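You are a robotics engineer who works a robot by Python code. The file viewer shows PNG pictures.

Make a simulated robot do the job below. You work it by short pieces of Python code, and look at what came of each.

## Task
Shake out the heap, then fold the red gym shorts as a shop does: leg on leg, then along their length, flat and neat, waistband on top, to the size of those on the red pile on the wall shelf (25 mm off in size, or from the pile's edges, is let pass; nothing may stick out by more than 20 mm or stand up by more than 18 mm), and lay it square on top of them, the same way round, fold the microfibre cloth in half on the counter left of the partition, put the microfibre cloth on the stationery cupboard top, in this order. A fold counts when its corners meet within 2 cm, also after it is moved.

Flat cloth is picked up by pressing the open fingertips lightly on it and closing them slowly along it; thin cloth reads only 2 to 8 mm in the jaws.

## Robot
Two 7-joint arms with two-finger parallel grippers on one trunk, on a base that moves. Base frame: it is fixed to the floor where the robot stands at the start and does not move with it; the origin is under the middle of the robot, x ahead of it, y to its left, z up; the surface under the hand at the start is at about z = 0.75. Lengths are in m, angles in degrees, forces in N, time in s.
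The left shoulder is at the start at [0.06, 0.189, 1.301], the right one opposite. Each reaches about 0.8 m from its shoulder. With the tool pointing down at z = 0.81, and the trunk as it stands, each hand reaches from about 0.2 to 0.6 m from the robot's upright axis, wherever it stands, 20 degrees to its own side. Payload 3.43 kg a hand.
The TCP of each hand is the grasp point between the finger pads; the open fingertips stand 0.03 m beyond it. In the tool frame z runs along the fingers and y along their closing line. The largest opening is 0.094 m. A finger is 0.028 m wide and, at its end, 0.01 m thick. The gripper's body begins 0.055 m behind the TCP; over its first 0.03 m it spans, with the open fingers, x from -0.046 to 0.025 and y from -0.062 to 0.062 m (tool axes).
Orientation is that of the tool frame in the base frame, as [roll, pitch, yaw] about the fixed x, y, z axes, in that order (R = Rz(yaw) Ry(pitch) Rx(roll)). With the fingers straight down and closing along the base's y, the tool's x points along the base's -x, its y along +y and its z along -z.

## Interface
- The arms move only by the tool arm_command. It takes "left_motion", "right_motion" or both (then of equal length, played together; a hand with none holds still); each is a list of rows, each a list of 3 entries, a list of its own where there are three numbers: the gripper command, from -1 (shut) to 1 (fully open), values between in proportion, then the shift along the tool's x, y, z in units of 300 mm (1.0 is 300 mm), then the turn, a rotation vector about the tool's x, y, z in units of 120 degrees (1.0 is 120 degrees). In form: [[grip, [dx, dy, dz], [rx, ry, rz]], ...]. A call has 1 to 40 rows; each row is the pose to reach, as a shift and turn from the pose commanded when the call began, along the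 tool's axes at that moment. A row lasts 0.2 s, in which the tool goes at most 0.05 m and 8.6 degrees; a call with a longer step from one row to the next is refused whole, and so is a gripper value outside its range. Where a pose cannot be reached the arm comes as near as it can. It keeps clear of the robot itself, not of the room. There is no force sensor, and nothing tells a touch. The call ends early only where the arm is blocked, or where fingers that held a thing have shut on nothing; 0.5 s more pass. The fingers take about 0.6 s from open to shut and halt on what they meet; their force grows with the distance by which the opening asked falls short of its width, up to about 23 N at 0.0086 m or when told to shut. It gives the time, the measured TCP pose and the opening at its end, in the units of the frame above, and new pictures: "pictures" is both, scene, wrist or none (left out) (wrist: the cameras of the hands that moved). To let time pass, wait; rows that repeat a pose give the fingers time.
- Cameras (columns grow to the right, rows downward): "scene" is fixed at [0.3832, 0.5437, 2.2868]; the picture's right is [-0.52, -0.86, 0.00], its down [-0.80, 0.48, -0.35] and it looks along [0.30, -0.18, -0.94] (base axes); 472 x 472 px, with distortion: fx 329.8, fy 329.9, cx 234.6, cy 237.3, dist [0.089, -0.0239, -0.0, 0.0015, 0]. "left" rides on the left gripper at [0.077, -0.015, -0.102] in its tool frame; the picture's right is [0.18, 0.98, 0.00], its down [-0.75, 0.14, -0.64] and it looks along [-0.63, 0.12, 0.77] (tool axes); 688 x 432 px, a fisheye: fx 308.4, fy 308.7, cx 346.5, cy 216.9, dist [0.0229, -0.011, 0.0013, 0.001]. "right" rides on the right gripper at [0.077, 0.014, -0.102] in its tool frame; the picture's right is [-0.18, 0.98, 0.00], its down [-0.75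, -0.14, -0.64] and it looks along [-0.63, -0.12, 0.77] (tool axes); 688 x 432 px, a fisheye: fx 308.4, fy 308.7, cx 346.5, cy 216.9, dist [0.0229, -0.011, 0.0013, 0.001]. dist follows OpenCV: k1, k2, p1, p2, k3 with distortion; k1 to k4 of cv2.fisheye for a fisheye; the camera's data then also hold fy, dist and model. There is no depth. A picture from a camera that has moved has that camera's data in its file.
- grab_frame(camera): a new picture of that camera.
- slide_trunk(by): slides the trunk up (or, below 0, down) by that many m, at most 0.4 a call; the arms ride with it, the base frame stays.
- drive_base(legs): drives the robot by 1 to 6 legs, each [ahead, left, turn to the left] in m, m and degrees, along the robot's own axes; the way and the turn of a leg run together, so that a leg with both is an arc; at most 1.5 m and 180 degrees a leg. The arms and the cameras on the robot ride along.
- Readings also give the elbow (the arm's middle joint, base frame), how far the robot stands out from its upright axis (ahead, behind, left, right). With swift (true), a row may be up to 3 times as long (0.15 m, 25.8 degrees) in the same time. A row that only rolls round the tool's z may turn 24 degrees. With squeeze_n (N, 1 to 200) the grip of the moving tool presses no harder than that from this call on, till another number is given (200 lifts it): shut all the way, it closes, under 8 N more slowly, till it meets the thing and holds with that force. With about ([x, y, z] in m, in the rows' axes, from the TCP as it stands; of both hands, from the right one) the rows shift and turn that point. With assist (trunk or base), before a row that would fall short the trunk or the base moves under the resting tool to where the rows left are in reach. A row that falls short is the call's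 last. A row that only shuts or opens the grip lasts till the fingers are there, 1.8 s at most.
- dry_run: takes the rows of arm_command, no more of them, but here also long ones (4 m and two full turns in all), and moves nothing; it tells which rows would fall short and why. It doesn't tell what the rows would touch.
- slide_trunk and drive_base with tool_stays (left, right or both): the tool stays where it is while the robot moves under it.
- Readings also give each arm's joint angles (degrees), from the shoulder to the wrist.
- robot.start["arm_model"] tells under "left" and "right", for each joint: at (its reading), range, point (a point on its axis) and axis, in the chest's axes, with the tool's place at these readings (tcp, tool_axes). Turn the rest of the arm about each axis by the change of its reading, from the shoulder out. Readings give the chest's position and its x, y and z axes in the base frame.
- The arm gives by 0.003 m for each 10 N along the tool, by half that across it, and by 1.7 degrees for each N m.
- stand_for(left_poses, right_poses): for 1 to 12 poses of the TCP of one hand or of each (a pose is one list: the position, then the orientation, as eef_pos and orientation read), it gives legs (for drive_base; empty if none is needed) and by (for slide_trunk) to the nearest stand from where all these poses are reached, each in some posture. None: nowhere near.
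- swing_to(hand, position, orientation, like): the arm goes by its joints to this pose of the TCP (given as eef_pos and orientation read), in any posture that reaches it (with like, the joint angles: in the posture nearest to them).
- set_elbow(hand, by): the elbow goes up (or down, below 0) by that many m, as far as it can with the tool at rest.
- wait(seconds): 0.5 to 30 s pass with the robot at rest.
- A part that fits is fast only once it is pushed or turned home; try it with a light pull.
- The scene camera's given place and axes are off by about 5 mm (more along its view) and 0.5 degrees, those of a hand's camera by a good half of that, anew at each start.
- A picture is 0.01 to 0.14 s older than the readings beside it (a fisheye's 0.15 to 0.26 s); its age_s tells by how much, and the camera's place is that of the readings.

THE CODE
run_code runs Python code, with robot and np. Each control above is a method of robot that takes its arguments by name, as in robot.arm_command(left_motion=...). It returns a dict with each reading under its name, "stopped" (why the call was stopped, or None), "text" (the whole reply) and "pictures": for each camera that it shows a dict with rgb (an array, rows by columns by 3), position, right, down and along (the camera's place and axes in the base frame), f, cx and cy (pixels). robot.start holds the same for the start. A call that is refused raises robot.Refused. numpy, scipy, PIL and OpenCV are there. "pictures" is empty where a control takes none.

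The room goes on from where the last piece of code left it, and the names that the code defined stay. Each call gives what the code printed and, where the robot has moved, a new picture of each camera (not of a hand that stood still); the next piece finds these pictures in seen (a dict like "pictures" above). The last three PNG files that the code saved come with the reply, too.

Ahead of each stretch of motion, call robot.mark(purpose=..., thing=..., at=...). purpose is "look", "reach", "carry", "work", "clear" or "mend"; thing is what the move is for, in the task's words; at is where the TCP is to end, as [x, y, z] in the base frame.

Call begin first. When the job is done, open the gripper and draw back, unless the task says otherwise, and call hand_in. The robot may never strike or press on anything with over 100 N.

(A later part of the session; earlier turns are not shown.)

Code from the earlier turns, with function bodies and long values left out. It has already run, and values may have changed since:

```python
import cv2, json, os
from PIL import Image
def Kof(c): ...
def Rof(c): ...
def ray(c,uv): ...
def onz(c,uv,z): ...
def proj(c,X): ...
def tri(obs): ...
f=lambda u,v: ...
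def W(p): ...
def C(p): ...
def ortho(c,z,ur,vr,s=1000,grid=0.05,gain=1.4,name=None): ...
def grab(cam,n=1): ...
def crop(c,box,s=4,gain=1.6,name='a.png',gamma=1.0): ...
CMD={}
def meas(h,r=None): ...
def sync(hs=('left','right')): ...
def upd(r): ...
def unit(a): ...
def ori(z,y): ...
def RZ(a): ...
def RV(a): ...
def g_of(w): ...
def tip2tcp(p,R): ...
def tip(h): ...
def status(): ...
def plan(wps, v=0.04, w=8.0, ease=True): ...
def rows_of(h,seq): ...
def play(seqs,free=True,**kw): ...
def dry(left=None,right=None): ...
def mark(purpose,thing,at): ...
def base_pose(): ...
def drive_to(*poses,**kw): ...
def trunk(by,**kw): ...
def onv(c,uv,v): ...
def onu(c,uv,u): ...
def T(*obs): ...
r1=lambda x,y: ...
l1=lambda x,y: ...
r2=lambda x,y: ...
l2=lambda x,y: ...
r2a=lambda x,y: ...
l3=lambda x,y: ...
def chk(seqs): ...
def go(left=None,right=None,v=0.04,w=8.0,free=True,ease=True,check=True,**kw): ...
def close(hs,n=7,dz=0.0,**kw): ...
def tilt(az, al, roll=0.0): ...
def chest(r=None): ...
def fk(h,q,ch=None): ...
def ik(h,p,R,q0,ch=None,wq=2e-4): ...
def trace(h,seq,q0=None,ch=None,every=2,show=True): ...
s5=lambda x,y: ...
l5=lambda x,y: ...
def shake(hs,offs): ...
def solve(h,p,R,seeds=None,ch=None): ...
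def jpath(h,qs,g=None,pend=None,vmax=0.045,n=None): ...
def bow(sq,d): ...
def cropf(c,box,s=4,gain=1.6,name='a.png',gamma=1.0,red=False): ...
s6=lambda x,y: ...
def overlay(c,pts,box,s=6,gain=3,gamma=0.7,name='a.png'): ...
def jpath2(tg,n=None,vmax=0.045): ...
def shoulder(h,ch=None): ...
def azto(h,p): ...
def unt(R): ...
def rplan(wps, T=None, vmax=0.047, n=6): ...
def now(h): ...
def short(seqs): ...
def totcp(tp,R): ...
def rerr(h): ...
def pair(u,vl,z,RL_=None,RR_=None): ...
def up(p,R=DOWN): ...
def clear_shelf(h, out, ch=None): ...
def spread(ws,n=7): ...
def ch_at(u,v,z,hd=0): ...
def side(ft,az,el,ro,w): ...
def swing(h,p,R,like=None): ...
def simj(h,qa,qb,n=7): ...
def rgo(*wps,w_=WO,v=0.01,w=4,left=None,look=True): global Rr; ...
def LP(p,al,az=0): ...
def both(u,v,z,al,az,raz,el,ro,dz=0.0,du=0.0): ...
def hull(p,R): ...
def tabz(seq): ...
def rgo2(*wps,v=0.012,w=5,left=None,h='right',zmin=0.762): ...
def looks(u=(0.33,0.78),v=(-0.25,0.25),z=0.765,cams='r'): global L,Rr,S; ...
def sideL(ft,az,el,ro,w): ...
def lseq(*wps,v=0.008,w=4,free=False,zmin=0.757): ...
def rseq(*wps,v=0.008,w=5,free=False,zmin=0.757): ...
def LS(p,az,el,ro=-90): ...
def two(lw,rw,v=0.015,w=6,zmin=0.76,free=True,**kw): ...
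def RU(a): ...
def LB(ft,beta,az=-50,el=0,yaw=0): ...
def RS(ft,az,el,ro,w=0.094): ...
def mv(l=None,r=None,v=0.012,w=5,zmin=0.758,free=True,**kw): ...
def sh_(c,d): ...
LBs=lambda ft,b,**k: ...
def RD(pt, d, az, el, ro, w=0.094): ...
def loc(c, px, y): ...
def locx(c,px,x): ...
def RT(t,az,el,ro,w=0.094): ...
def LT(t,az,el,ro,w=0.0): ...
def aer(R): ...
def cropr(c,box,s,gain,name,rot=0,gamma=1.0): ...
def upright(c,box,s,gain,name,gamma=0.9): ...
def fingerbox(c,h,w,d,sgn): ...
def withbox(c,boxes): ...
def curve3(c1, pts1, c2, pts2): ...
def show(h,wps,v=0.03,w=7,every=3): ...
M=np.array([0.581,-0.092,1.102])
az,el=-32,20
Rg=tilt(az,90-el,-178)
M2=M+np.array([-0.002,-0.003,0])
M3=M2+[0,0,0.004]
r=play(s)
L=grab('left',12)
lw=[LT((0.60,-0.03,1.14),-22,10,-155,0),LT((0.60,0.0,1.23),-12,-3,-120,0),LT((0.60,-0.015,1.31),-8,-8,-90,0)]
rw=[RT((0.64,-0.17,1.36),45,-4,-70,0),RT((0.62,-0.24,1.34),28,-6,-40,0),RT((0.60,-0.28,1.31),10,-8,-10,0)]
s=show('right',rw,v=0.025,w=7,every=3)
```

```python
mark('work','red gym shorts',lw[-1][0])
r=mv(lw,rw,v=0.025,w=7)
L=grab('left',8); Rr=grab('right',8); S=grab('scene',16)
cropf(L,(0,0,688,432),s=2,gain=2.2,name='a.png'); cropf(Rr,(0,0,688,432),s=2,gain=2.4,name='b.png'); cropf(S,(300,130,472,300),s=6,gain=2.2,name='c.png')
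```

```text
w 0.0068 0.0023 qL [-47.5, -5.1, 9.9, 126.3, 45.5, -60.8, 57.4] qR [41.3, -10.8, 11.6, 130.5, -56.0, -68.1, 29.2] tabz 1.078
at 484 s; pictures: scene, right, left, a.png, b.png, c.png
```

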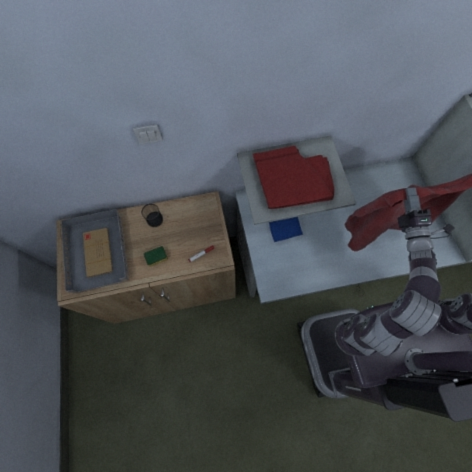

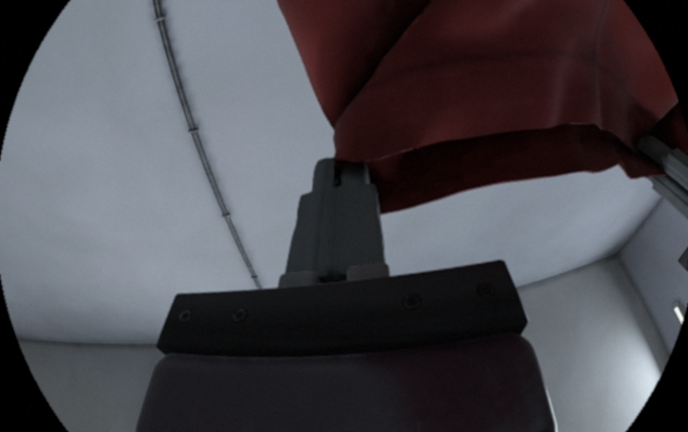

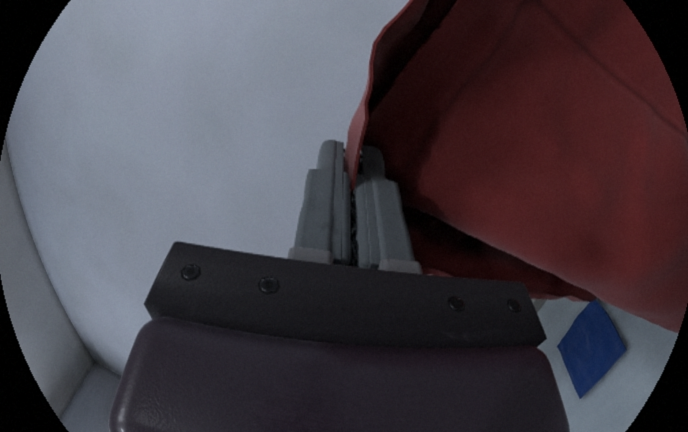

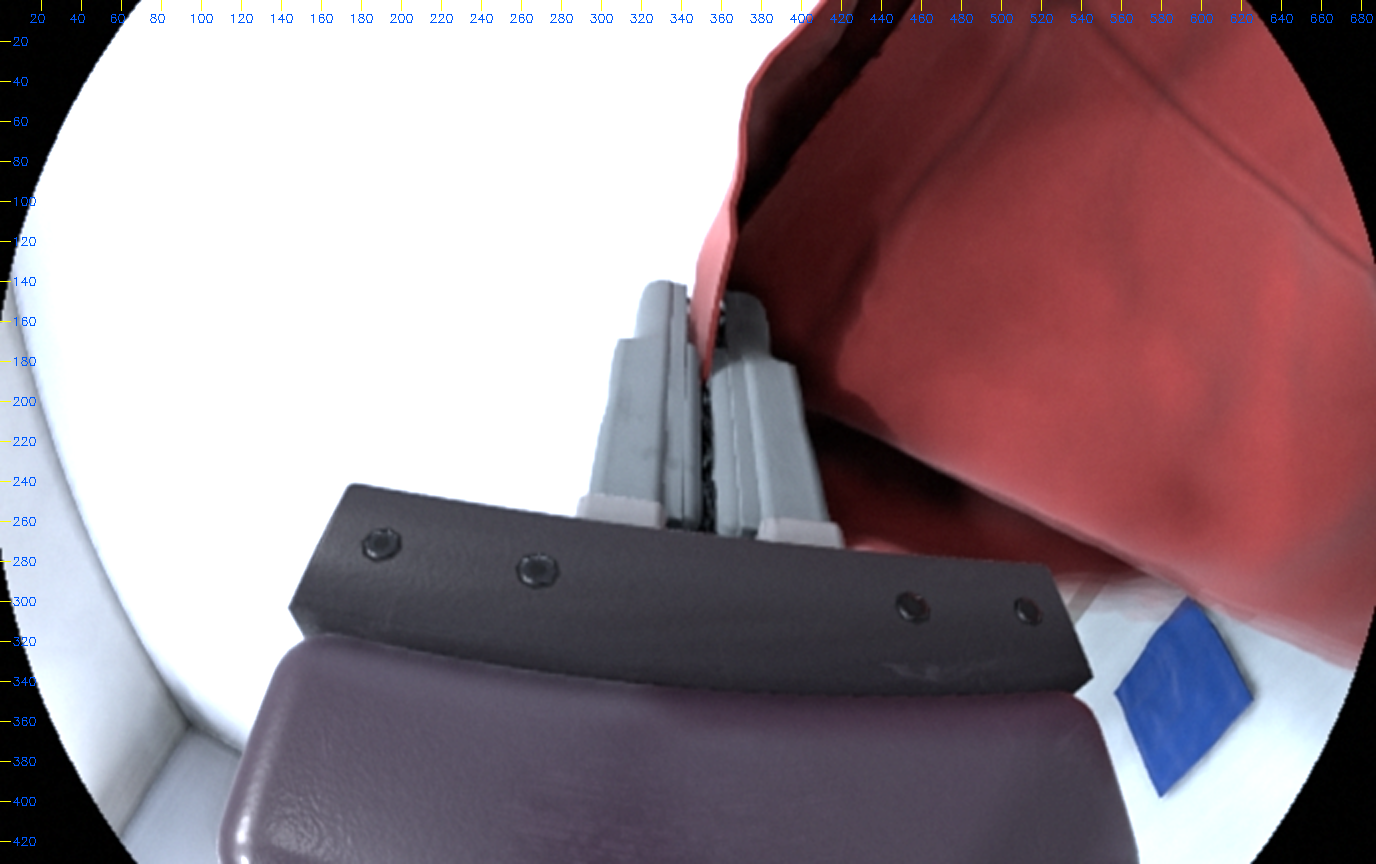

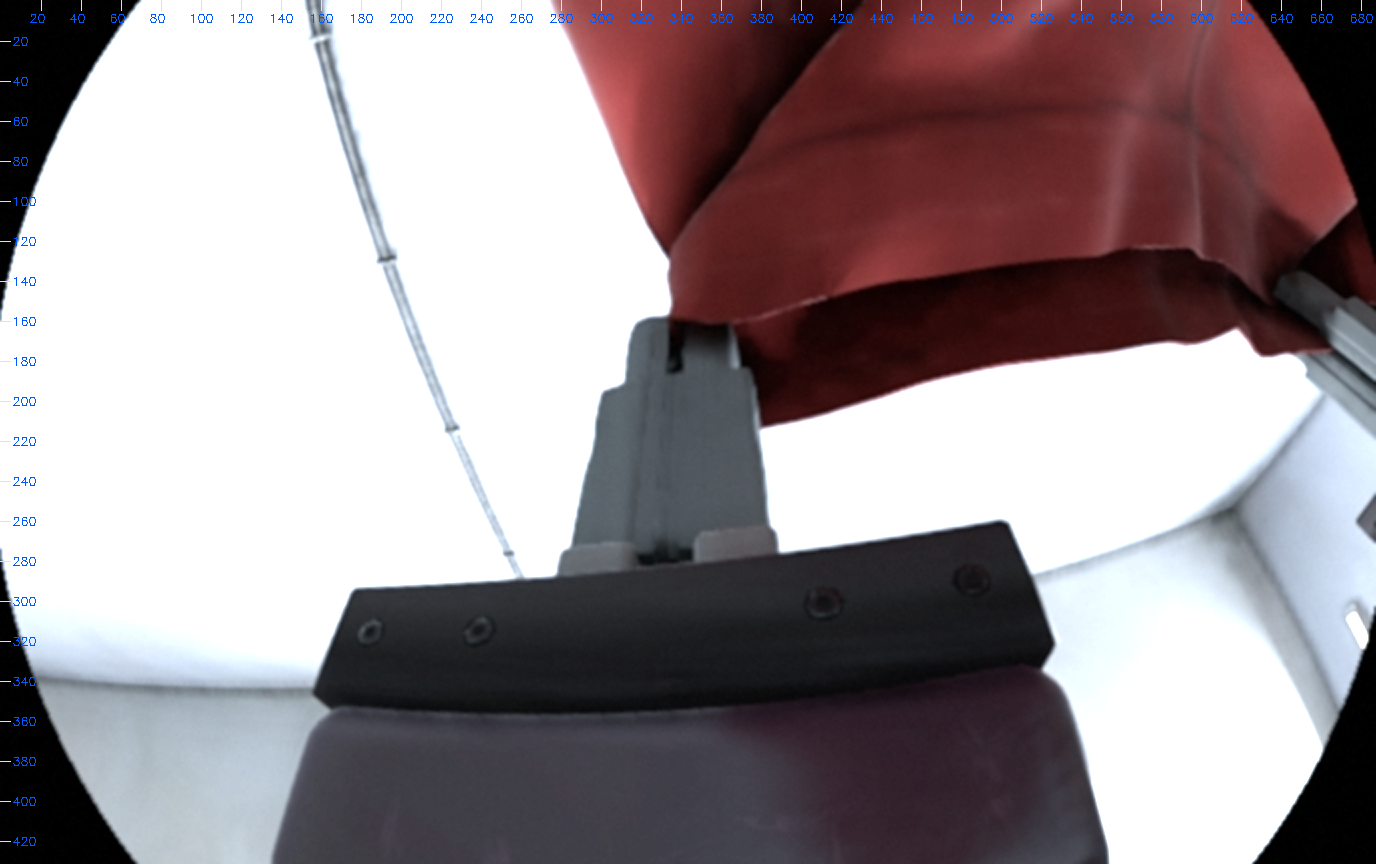

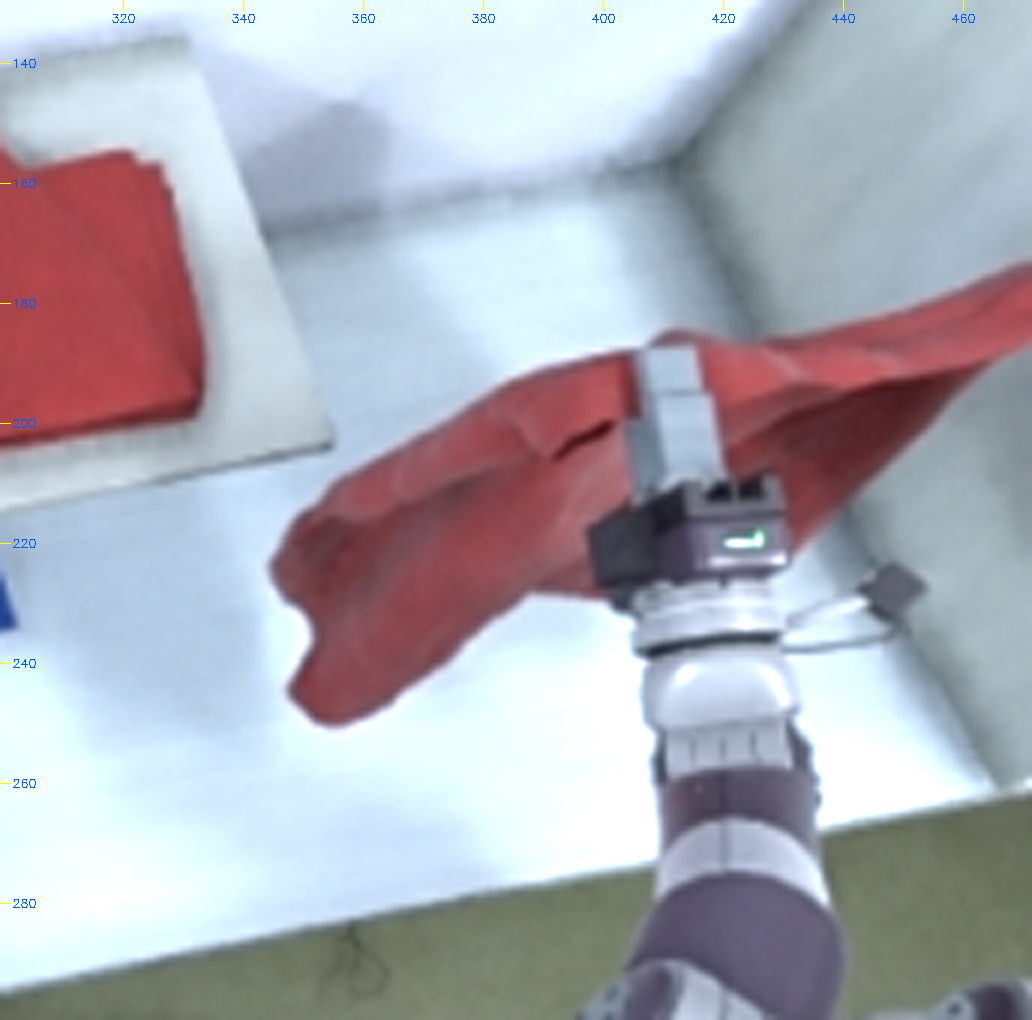

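```python
mark('carry','red gym shorts',CMD['left'][0])
r=drive_to((0.04,-0.15,0),tool_stays='both'); print(r['stopped']); status()
lw=[LT((0.82,-0.055,1.27),-8,-8,-90,0)]; rw=[RT((0.81,-0.33,1.27),8,-8,-8,0)]
s=show('left',lw,every=4); s=show('right',rw,every=4)
```

```text
None
t 488.5 stopped None base [ 0.0437 -0.1557] -0.1 chest z 1.1149
  left tcp [ 0.5716 -0.0174  1.3056] tip [ 0.601  -0.0217  1.3098] z [ 0.98 -0.14  0.14] y [ 0.14 -0.02 -0.99] w 0.0068 err [0. 0. 0.] 
      q [-4.5, -5.0, 12.3, 123.1, -5.1, -48.6, 94.2] elb [0.141 0.03  1.427]
  right tcp [ 0.5705 -0.2918  1.3058] tip [ 0.5998 -0.2868  1.31  ] z [0.98 0.17 0.14] y [-0.14  0.98 -0.17] w 0.0023 err [0. 0. 0.] 
      q [-3.9, -5.9, 14.0, 122.1, -7.6, -48.8, -3.9] elb [ 0.141 -0.342  1.426]
left rows 8 short []
0 [ -5.  -3.  12. 121.  -5. -49.  94.] err 0.000 0.0 elb [0.15 0.03 1.42] wr [0.38 0.01 1.28]
4 [ -6.  23.   9.  94.  -3. -43.  92.] err 0.000 0.0 elb [0.27 0.02 1.38] wr [ 0.51 -0.01  1.25]
7 [ -7.  40.   4.  74.  -2. -35.  92.] err 0.000 0.0 elb [0.33 0.01 1.33] wr [ 0.59 -0.02  1.24]
shelf 0.186
right rows 8 short []
0 [ -3.  -4.  14. 120.  -9. -49.  -3.] err 0.000 0.0 elb [ 0.15 -0.34  1.42] wr [ 0.38 -0.33  1.27]
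4 [  1.  21.  11.  95. -13. -45.   2.] err 0.000 0.0 elb [ 0.27 -0.35  1.38] wr [ 0.51 -0.35  1.25]
7 [  2.  36.   6.  77. -17. -38.   7.] err 0.000 0.0 elb [ 0.33 -0.35  1.34] wr [ 0.58 -0.36  1.24]
shelf 0.413
at 490 s; pictures: scene, right, left
```

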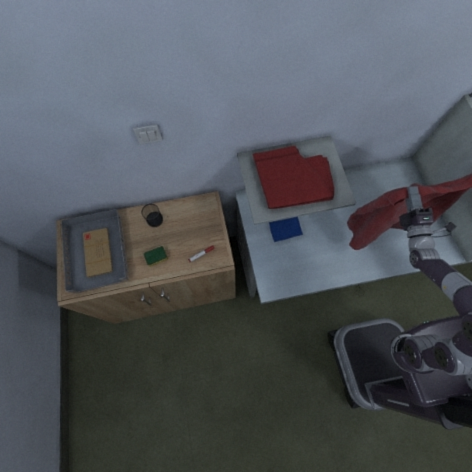

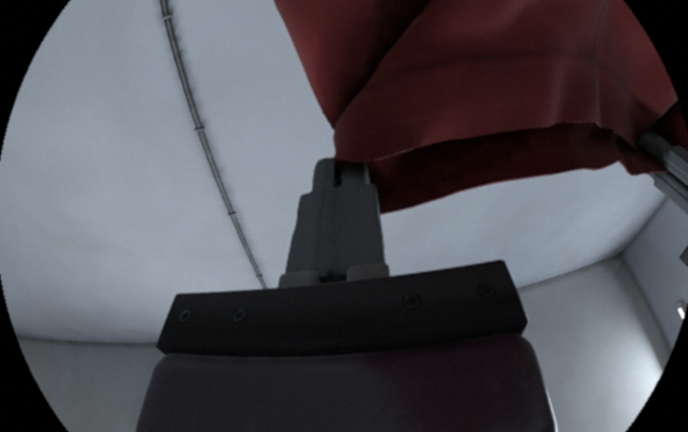

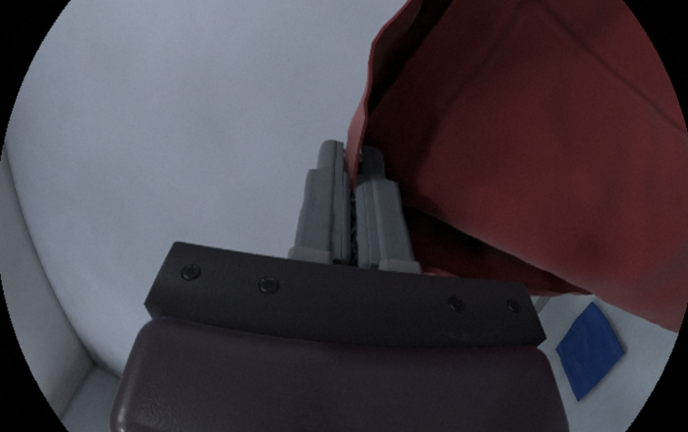

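```python
def both(u,z,el,dv=0.0,sep=0.275): return LT((u,-0.06+dv,z),-8,el,-90,0),RT((u-0.012,-0.06+dv-sep,z),8,el,-8,0)
W_=[both(0.82,1.28,-8),both(0.81,1.20,-7),both(0.70,1.09,-3),both(0.585,0.975,2,0.005)]
lw=[w[0] for w in W_]; rw=[w[1] for w in W_]
s=plan({'left':lw,'right':rw},v=[0.045,0.035,0.035,0.035],w=7); print(short(s),len(s['left']))
tr=trace('left',s['left'],every=5); print(clear_shelf('left',tr)); tr=trace('right',s['right'],every=5)
assert not short(s)
mark('work','red gym shorts',lw[-1][0])
r=play(s); print(r['stopped'],r['left_grip_width'],r['right_grip_width'])
S=grab('scene',16); ortho(S,0.76,(0.3,1.0),(-0.5,0.25),s=1500,gain=1.8,name='c.png')
```

```text
[] 24
0 [ -5.  -1.  12. 119.  -4. -48.  94.] err 0.000 0.0 elb [0.16 0.03 1.42] wr [0.39 0.01 1.28]
5 [ -7.  36.   3.  77.  -2. -34.  92.] err 0.000 0.0 elb [0.32 0.01 1.35] wr [ 0.57 -0.02  1.26]
10 [ -7.  41.   9.  79.  -1. -46.  91.] err 0.000 0.0 elb [0.35 0.   1.31] wr [ 0.58 -0.03  1.17]
15 [ -9.  33.  21.  99.   1. -66.  89.] err 0.000 0.0 elb [ 0.33 -0.    1.32] wr [ 0.49 -0.03  1.09]
20 [-11.  33.  32. 111.   3. -86.  90.] err 0.000 0.0 elb [ 0.34 -0.01  1.28] wr [ 0.39 -0.02  1.02]
23 [-13.  36.  38. 113.   5. -95.  90.] err 0.000 0.0 elb [ 0.35 -0.02  1.26] wr [ 0.35 -0.02  0.98]
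0.101
0 [ -3.  -3.  14. 119.  -9. -48.  -3.] err 0.000 0.0 elb [ 0.16 -0.34  1.42] wr [ 0.39 -0.33  1.28]
5 [  3.  32.   6.  80. -18. -37.   8.] err 0.000 0.0 elb [ 0.31 -0.35  1.35] wr [ 0.56 -0.37  1.26]
10 [  3.  38.  11.  82. -15. -49.   3.] err 0.000 0.0 elb [ 0.34 -0.36  1.32] wr [ 0.57 -0.37  1.17]
15 [  4.  30.  23. 102. -13. -69.  -3.] err 0.000 0.0 elb [ 0.33 -0.36  1.32] wr [ 0.47 -0.37  1.09]
20 [  4.  30.  35. 113. -12. -88.  -8.] err 0.000 0.0 elb [ 0.34 -0.36  1.29] wr [ 0.38 -0.37  1.02]
23 [  5.  34.  41. 114. -13. -97. -10.] err 0.000 0.0 elb [ 0.35 -0.36  1.26] wr [ 0.34 -0.36  0.98]
None 0.0068 0.0023
at 496 s; pictures: scene, right, left, c.png
```

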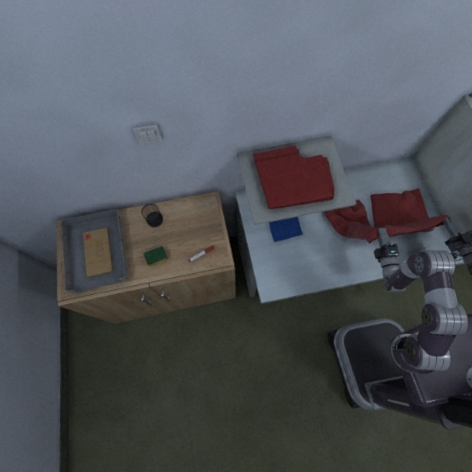

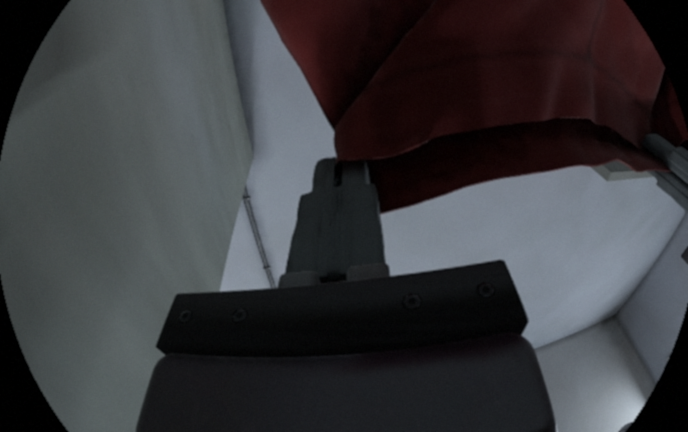

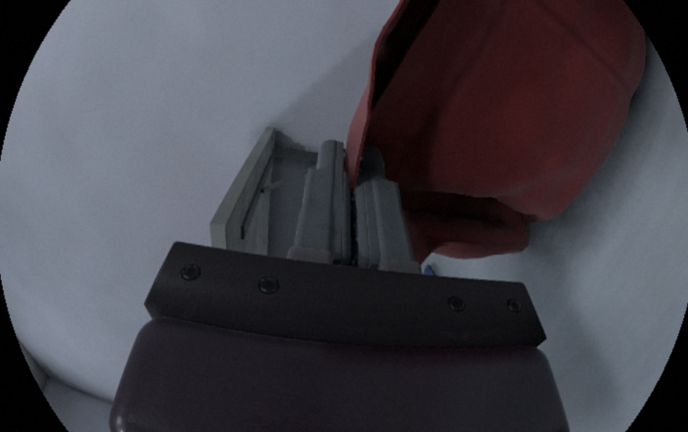

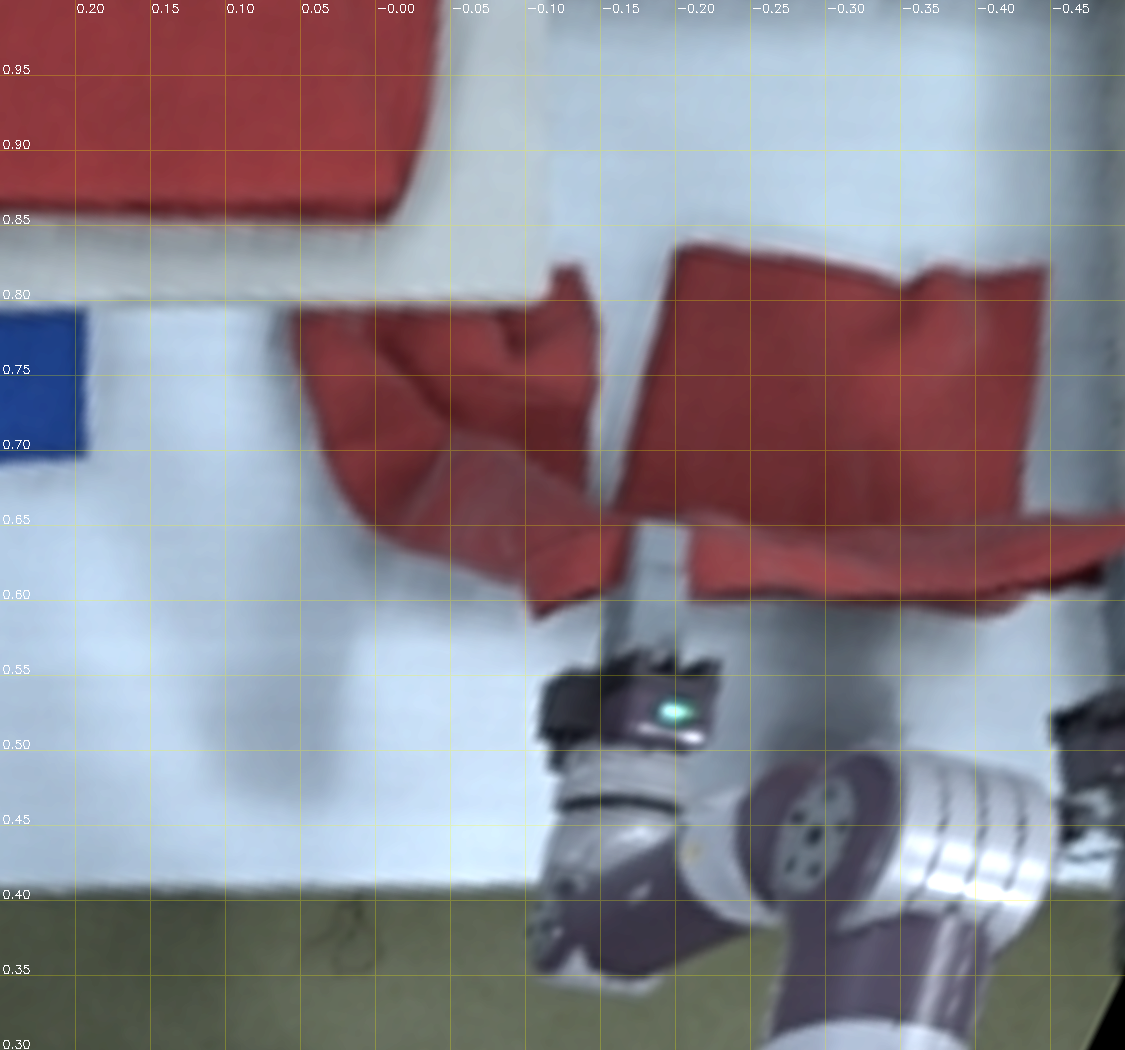

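```python
r=drive_to((-0.13,-0.17,0),tool_stays='both'); print(r['stopped'])
r=trunk(-0.2,tool_stays='both'); print(r['stopped']); status()
W_=[both(0.48,0.85,8,0.015),both(0.425,0.782,12,0.02),both(0.396,0.768,12,0.02)]
lw=[w[0] for w in W_]; rw=[w[1] for w in W_]
s=show('left',lw,every=4); s=show('right',rw,every=4)
```

```text
None
None
t 507.2 stopped None base [-0.1332 -0.168 ] 0.2 chest z 0.9231
  left tcp [ 0.5557 -0.0513  0.9751] tip [ 0.5854 -0.0555  0.9741] z [ 0.99 -0.14 -0.03] y [-0.03  0.01 -1.  ] w 0.0068 err [0. 0. 0.] 
      q [-5.8, 25.4, 22.0, 87.0, -3.4, -42.7, 92.3] elb [ 0.134 -0.001  1.148]
  right tcp [ 0.5439 -0.3338  0.976 ] tip [ 0.5736 -0.3296  0.9751] z [ 0.99  0.14 -0.03] y [-0.14  0.98 -0.14] w 0.0023 err [0. 0. 0.] 
      q [0.6, 21.7, 25.2, 89.0, -12.2, -45.0, 0.4] elb [ 0.126 -0.361  1.154]
left rows 10 short []
0 [ -6.  25.  23.  88.  -3. -44.  92.] err 0.000 0.0 elb [ 0.14 -0.    1.15] wr [ 0.35 -0.02  0.98]
4 [ -6.  20.  34. 103.  -3. -61.  91.] err 0.000 0.0 elb [ 0.13 -0.    1.13] wr [ 0.26 -0.01  0.9 ]
8 [ -6.  23.  47. 111.  -2. -79.  90.] err 0.000 0.0 elb [ 0.15 -0.    1.09] wr [ 0.18 -0.01  0.82]
9 [ -7.  23.  48. 112.  -1. -81.  90.] err 0.000 0.0 elb [ 0.15 -0.01  1.09] wr [ 0.17 -0.01  0.82]
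shelf 0.181
right rows 10 short []
0 [  1.  21.  26.  90. -12. -46.   0.] err 0.000 0.0 elb [ 0.13 -0.36  1.15] wr [ 0.33 -0.36  0.98]
4 [ -1.  17.  38. 105.  -8. -63.  -5.] err 0.000 0.0 elb [ 0.12 -0.36  1.14] wr [ 0.25 -0.35  0.9 ]
8 [ -2.  20.  50. 112.  -5. -80.  -8.] err 0.000 0.0 elb [ 0.14 -0.35  1.09] wr [ 0.17 -0.35  0.82]
9 [ -3.  20.  52. 113.  -5. -83.  -8.] err 0.000 0.0 elb [ 0.14 -0.35  1.09] wr [ 0.16 -0.35  0.82]
shelf 0.412
at 508 s; pictures: scene
```

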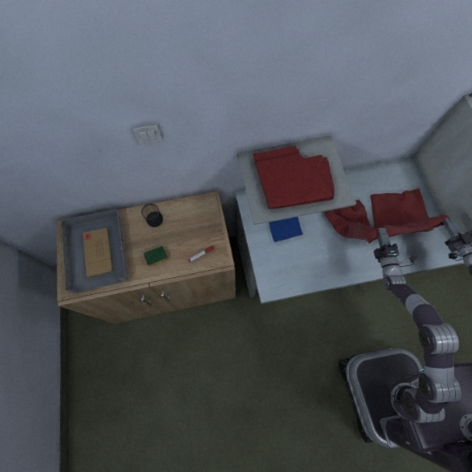

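```python
mark('work','red gym shorts',lw[-1][0])
r=mv(lw,rw,v=0.028,w=6,zmin=0.75)
L=grab('left',8); Rr=grab('right',8); S=grab('scene',16)
cropf(L,(0,0,688,432),s=2,gain=2.2,name='a.png'); cropf(Rr,(0,0,688,432),s=2,gain=2.4,name='b.png'); ortho(S,0.76,(0.25,0.95),(-0.5,0.25),s=1500,gain=1.8,name='c.png')
```

```text
w 0.0068 0.0023 qL [-6.6, 22.3, 48.8, 112.0, -1.4, -81.6, 89.7] qR [-3.0, 19.6, 52.6, 112.4, -4.8, -83.3, -8.3] tabz 0.816
at 510 s; pictures: scene, right, left, a.png, b.png, c.png
```

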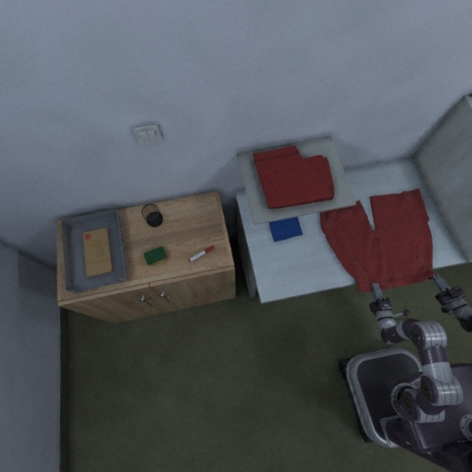

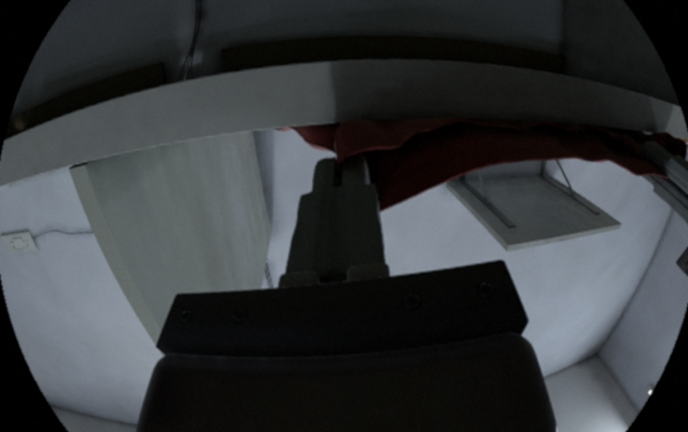

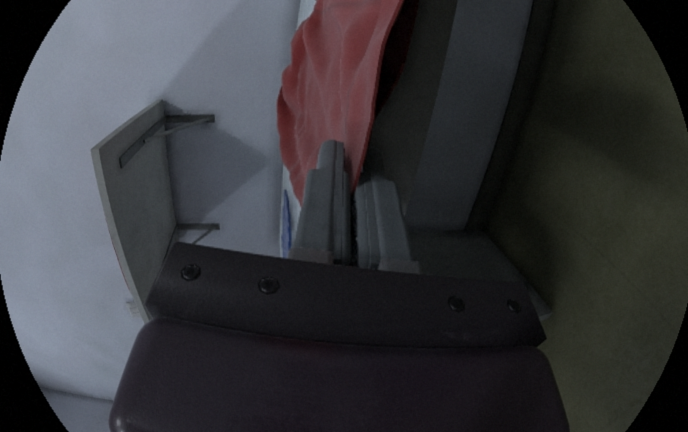

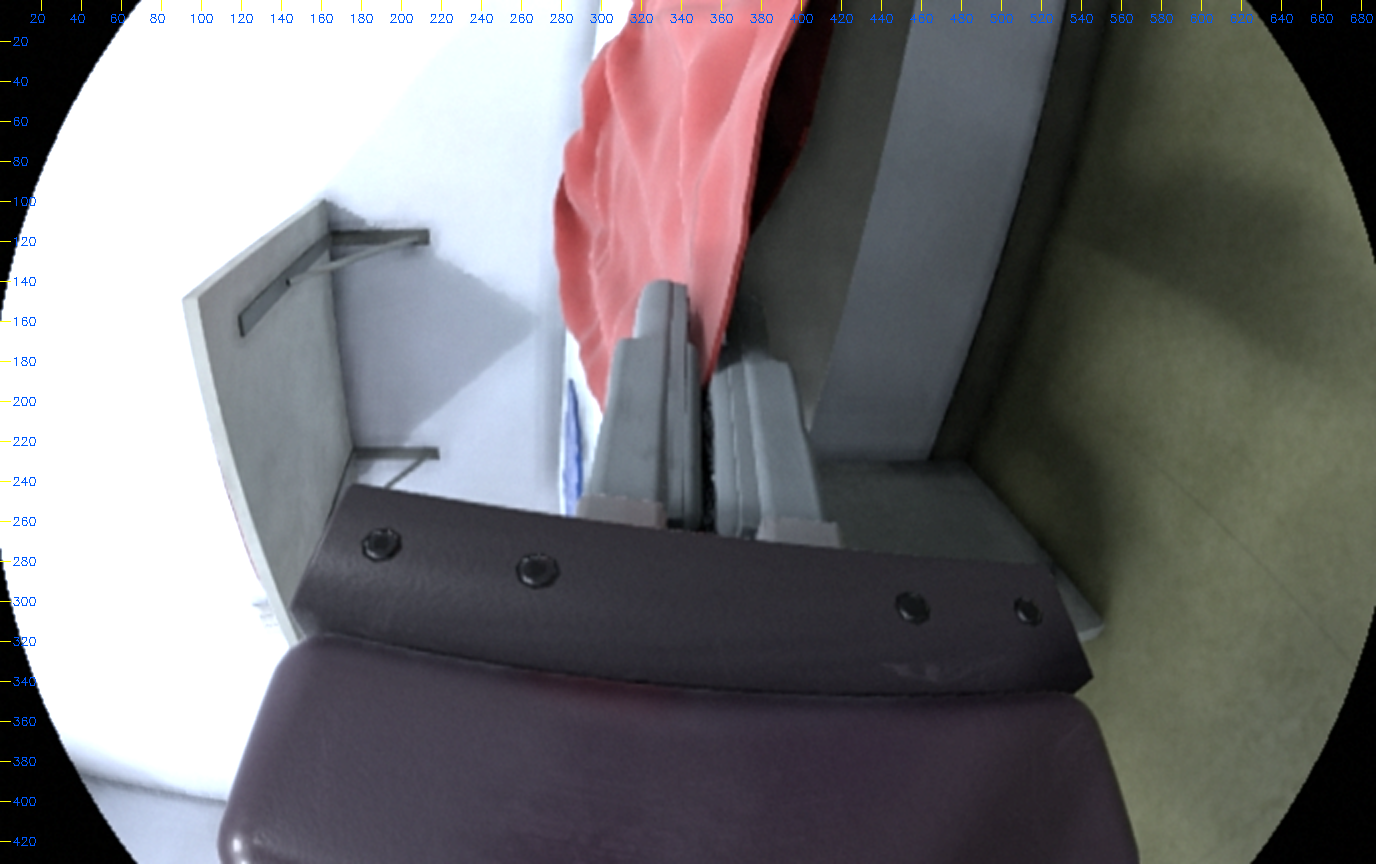

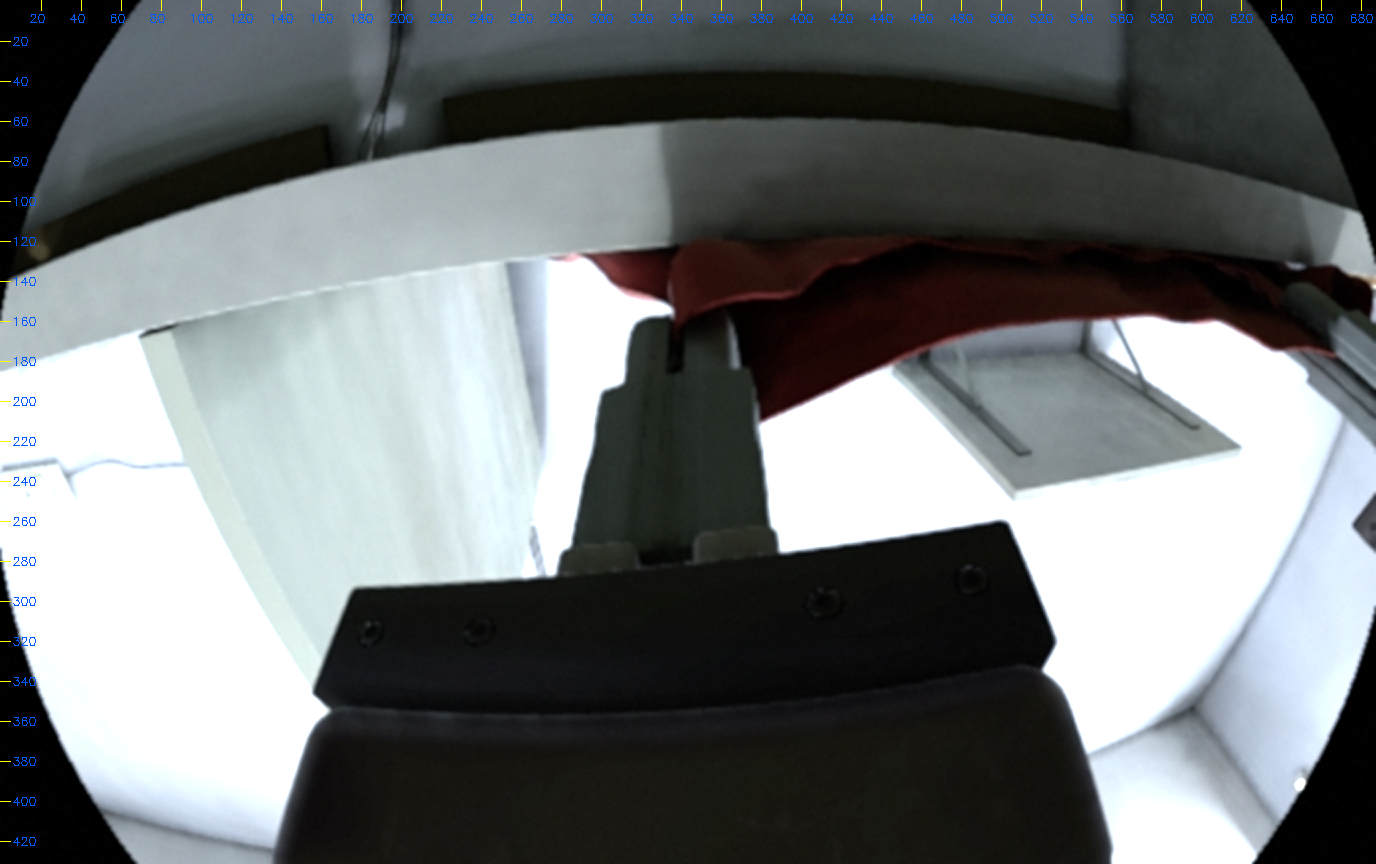

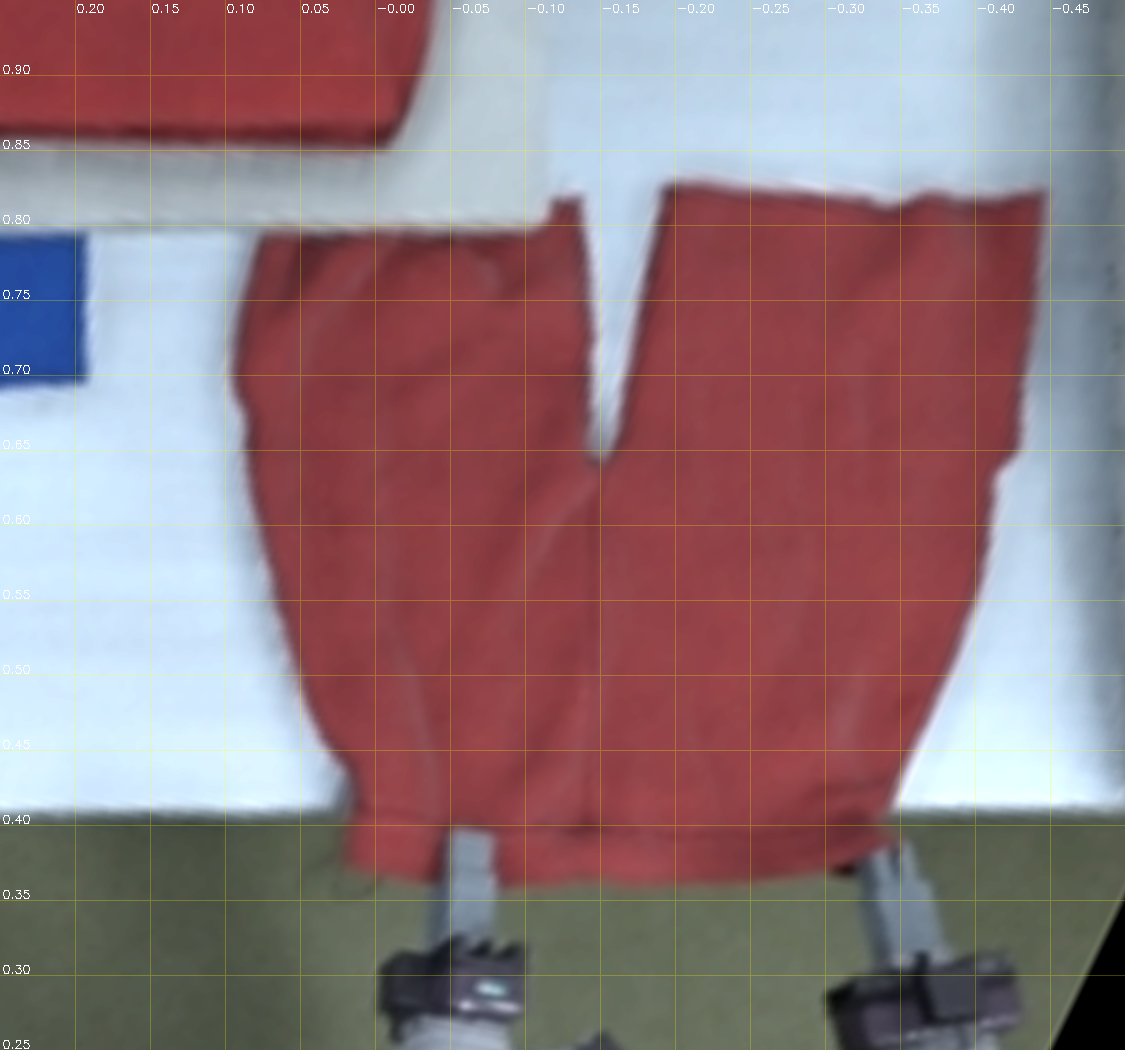

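```python
t=tip('right'); print(t.round(3))
rw=[RT(t+[-0.002,0.004,0],8,12,-8,0.02),RT(t+[-0.045,-0.002,0.003],9,12,-12,0.035),RT((0.322,-0.335,0.775),20,8,-55,0.07),RT((0.335,-0.335,0.775),30,5,-90,0.09)]
s=plan({'right':rw},v=[0.002,0.02,0.02,0.02],w=8); print(short(s)); tr=trace('right',s['right'],every=4)
mark('clear','red gym shorts',rw[-1][0])
r=play(s); print(r['stopped'],r['left_grip_width'],r['right_grip_width'])
Rr=grab('right',10); S=grab('scene',16)
def sideways(c,box,s,gain,name,k,gamma=0.9):
    # k=1: picture's right is down in the world (roll -90); k=-1: picture's right is up
    a=c['rgb'][box[1]:box[3],box[0]:box[2]].astype(np.float32)
    a=cv2.resize(a,None,fx=s,fy=s,interpolation=cv2.INTER_CUBIC); a=(255*np.clip(a*gain/255,0,1)**gamma).astype(np.uint8)
    H,Wd=a.shape[:2]; a=np.rot90(a,-k).copy()
    for x in range((box[0]//20+1)*20,box[2],20):
        X=int((x-box[0]+.5)*s); Y=X if k==1 else Wd-1-X; cv2.line(a,(0,Y),(10,Y),(255,255,0),1); cv2.putText(a,'c%d'%x,(12,Y+4),0,.4,(0,90,255),1)
    for y in range((box[1]//20+1)*20,box[3],20):
        Y=int((y-box[1]+.5)*s); X=H-1-Y if k==1 else Y; cv2.line(a,(X,0),(X,10),(255,255,0),1); cv2.putText(a,'r%d'%y,(X-14,22),0,.4,(0,90,255),1)
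    Image.fromarray(a).save(name)
sideways(Rr,(220,0,480,290),4.5,2.6,'b.png',1); ortho(S,0.76,(0.25,0.6),(-0.45,0.1),s=2400,gain=1.8,name='c.png')
```

```text
[ 0.384 -0.315  0.769]
[]
0 [ -3.  20.  53. 112.  -5. -83.  -8.] err 0.000 0.0 elb [ 0.14 -0.35  1.09] wr [ 0.16 -0.34  0.82]
4 [ -2.  15.  57. 119.  -7. -89. -13.] err 0.000 0.0 elb [ 0.13 -0.35  1.09] wr [ 0.11 -0.35  0.82]
8 [ 13.  15.  62. 116. -29. -93. -48.] err 0.000 0.0 elb [ 0.13 -0.4   1.08] wr [ 0.1  -0.4   0.81]
12 [ 23.  15.  65. 108. -47. -90. -78.] err 0.000 0.0 elb [ 0.12 -0.43  1.07] wr [ 0.11 -0.43  0.8 ]
15 [ 25.  16.  65. 102. -55. -87. -92.] err 0.000 0.0 elb [ 0.11 -0.44  1.07] wr [ 0.13 -0.45  0.8 ]
None 0.0068 0.0889
at 514 s; pictures: scene, right, b.png, c.png
```

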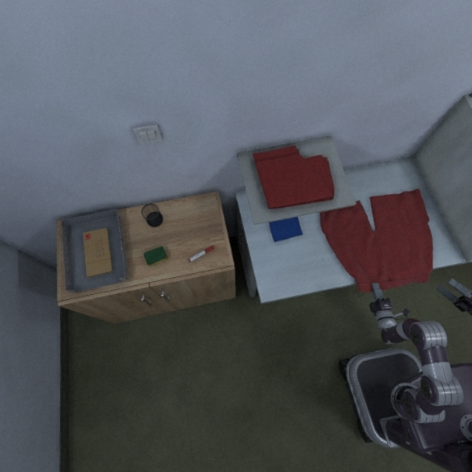

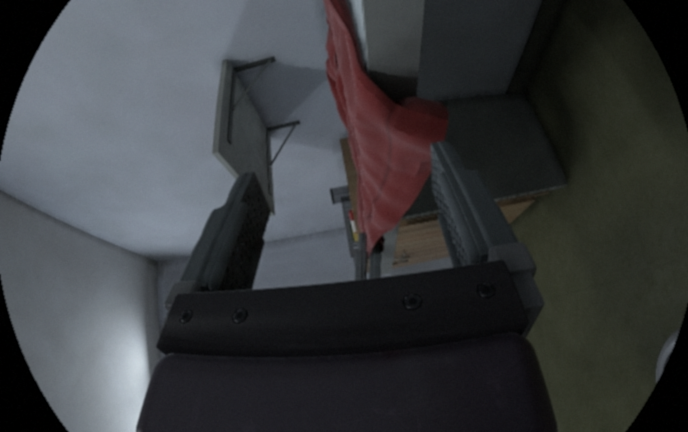

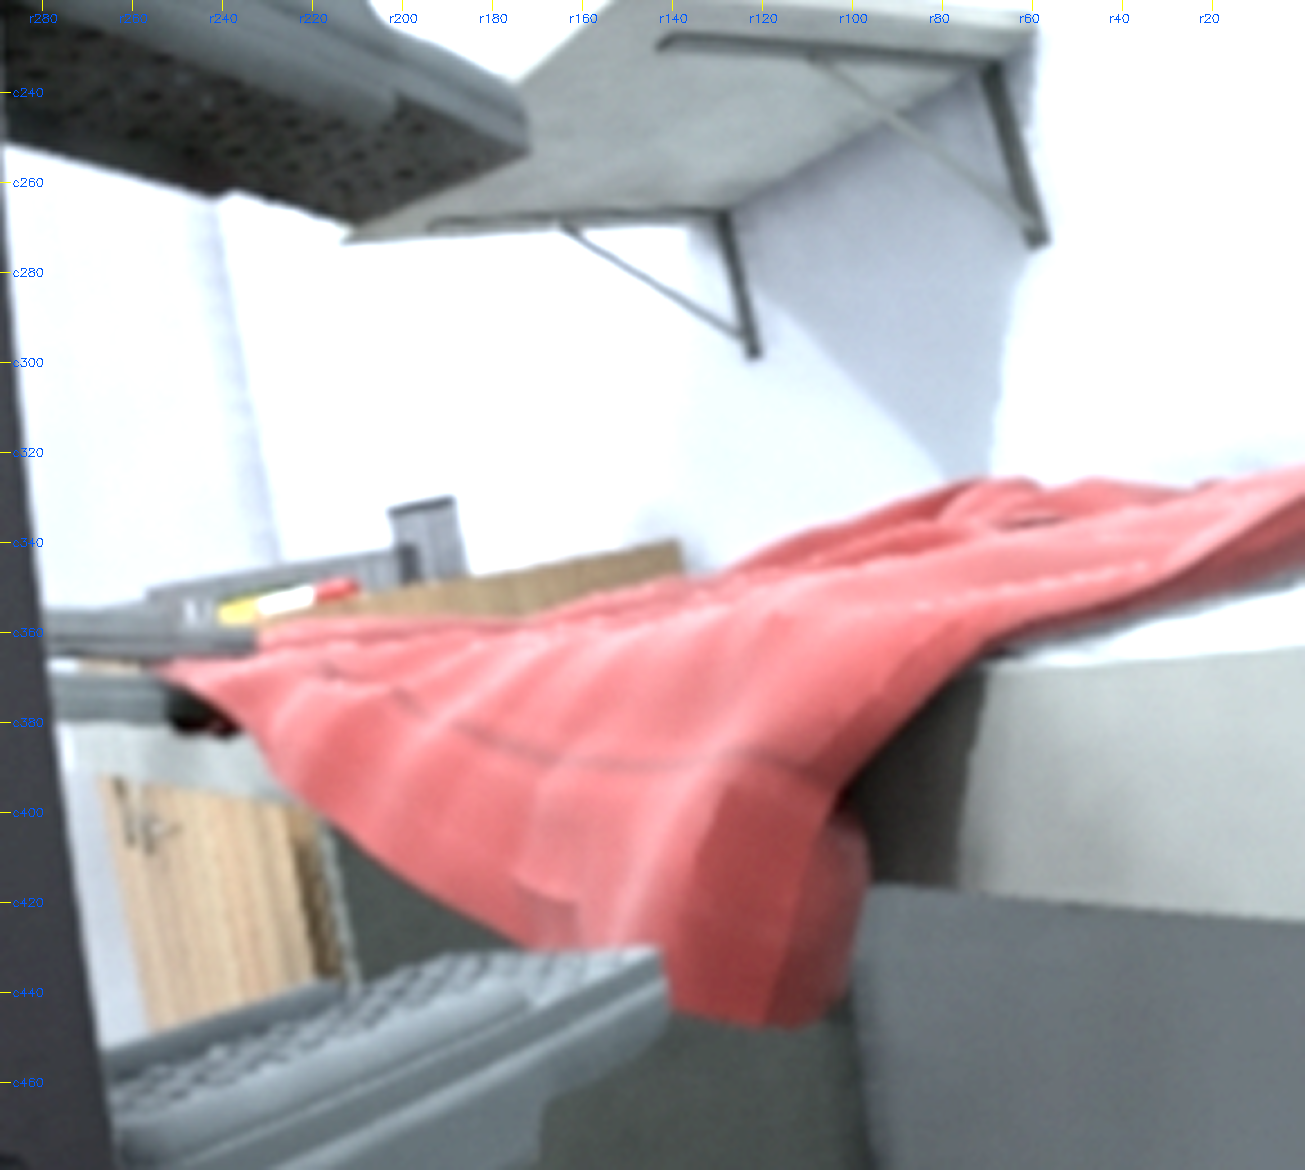

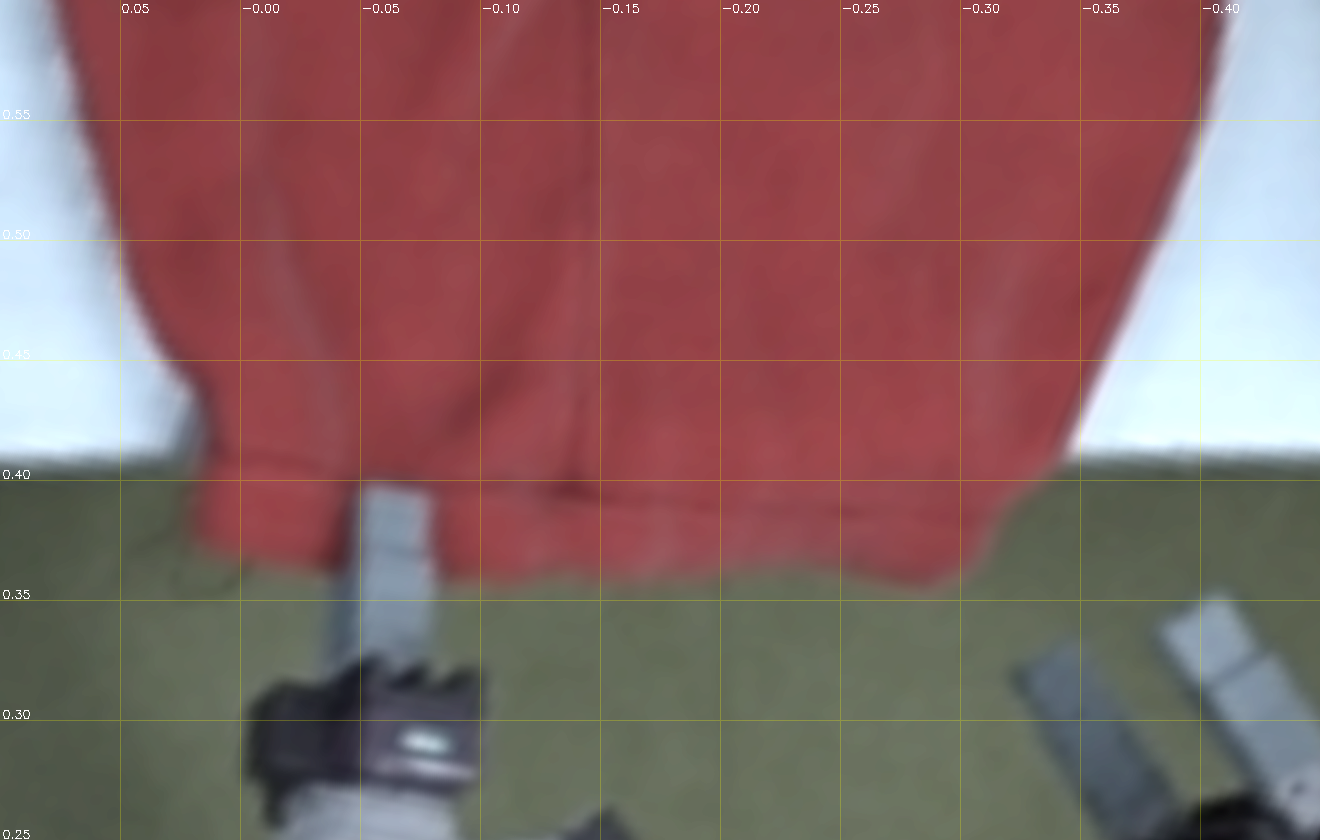

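```python
status()
```

```text
t 513.7 stopped None base [-0.1332 -0.168 ] 0.2 chest z 0.9233
  left tcp [ 0.3666 -0.0363  0.7744] tip [ 0.3956 -0.0403  0.7683] z [ 0.97 -0.13 -0.2 ] y [-0.2   0.03 -0.98] w 0.0068 err [ 0.0003 -0.0002  0.0002] 
      q [-6.6, 22.3, 48.8, 112.0, -1.4, -81.4, 89.7] elb [ 0.148 -0.006  1.089]
  right tcp [ 0.3095 -0.3504  0.7771] tip [ 0.3354 -0.3355  0.7742] z [ 0.86  0.5  -0.1 ] y [-0.08 -0.05 -1.  ] w 0.0889 err [0. 0. 0.] 
      q [24.7, 15.2, 65.0, 102.8, -54.4, -86.2, -92.6] elb [ 0.113 -0.444  1.07 ]
at 514 s; pictures: none, as the robot has not moved
```

```python
looks(u=(0.28,0.95),v=(-0.5,0.25),z=0.76,cams='lr')
```

```text
at 514 s; pictures: b.png, a.png, c.png
```

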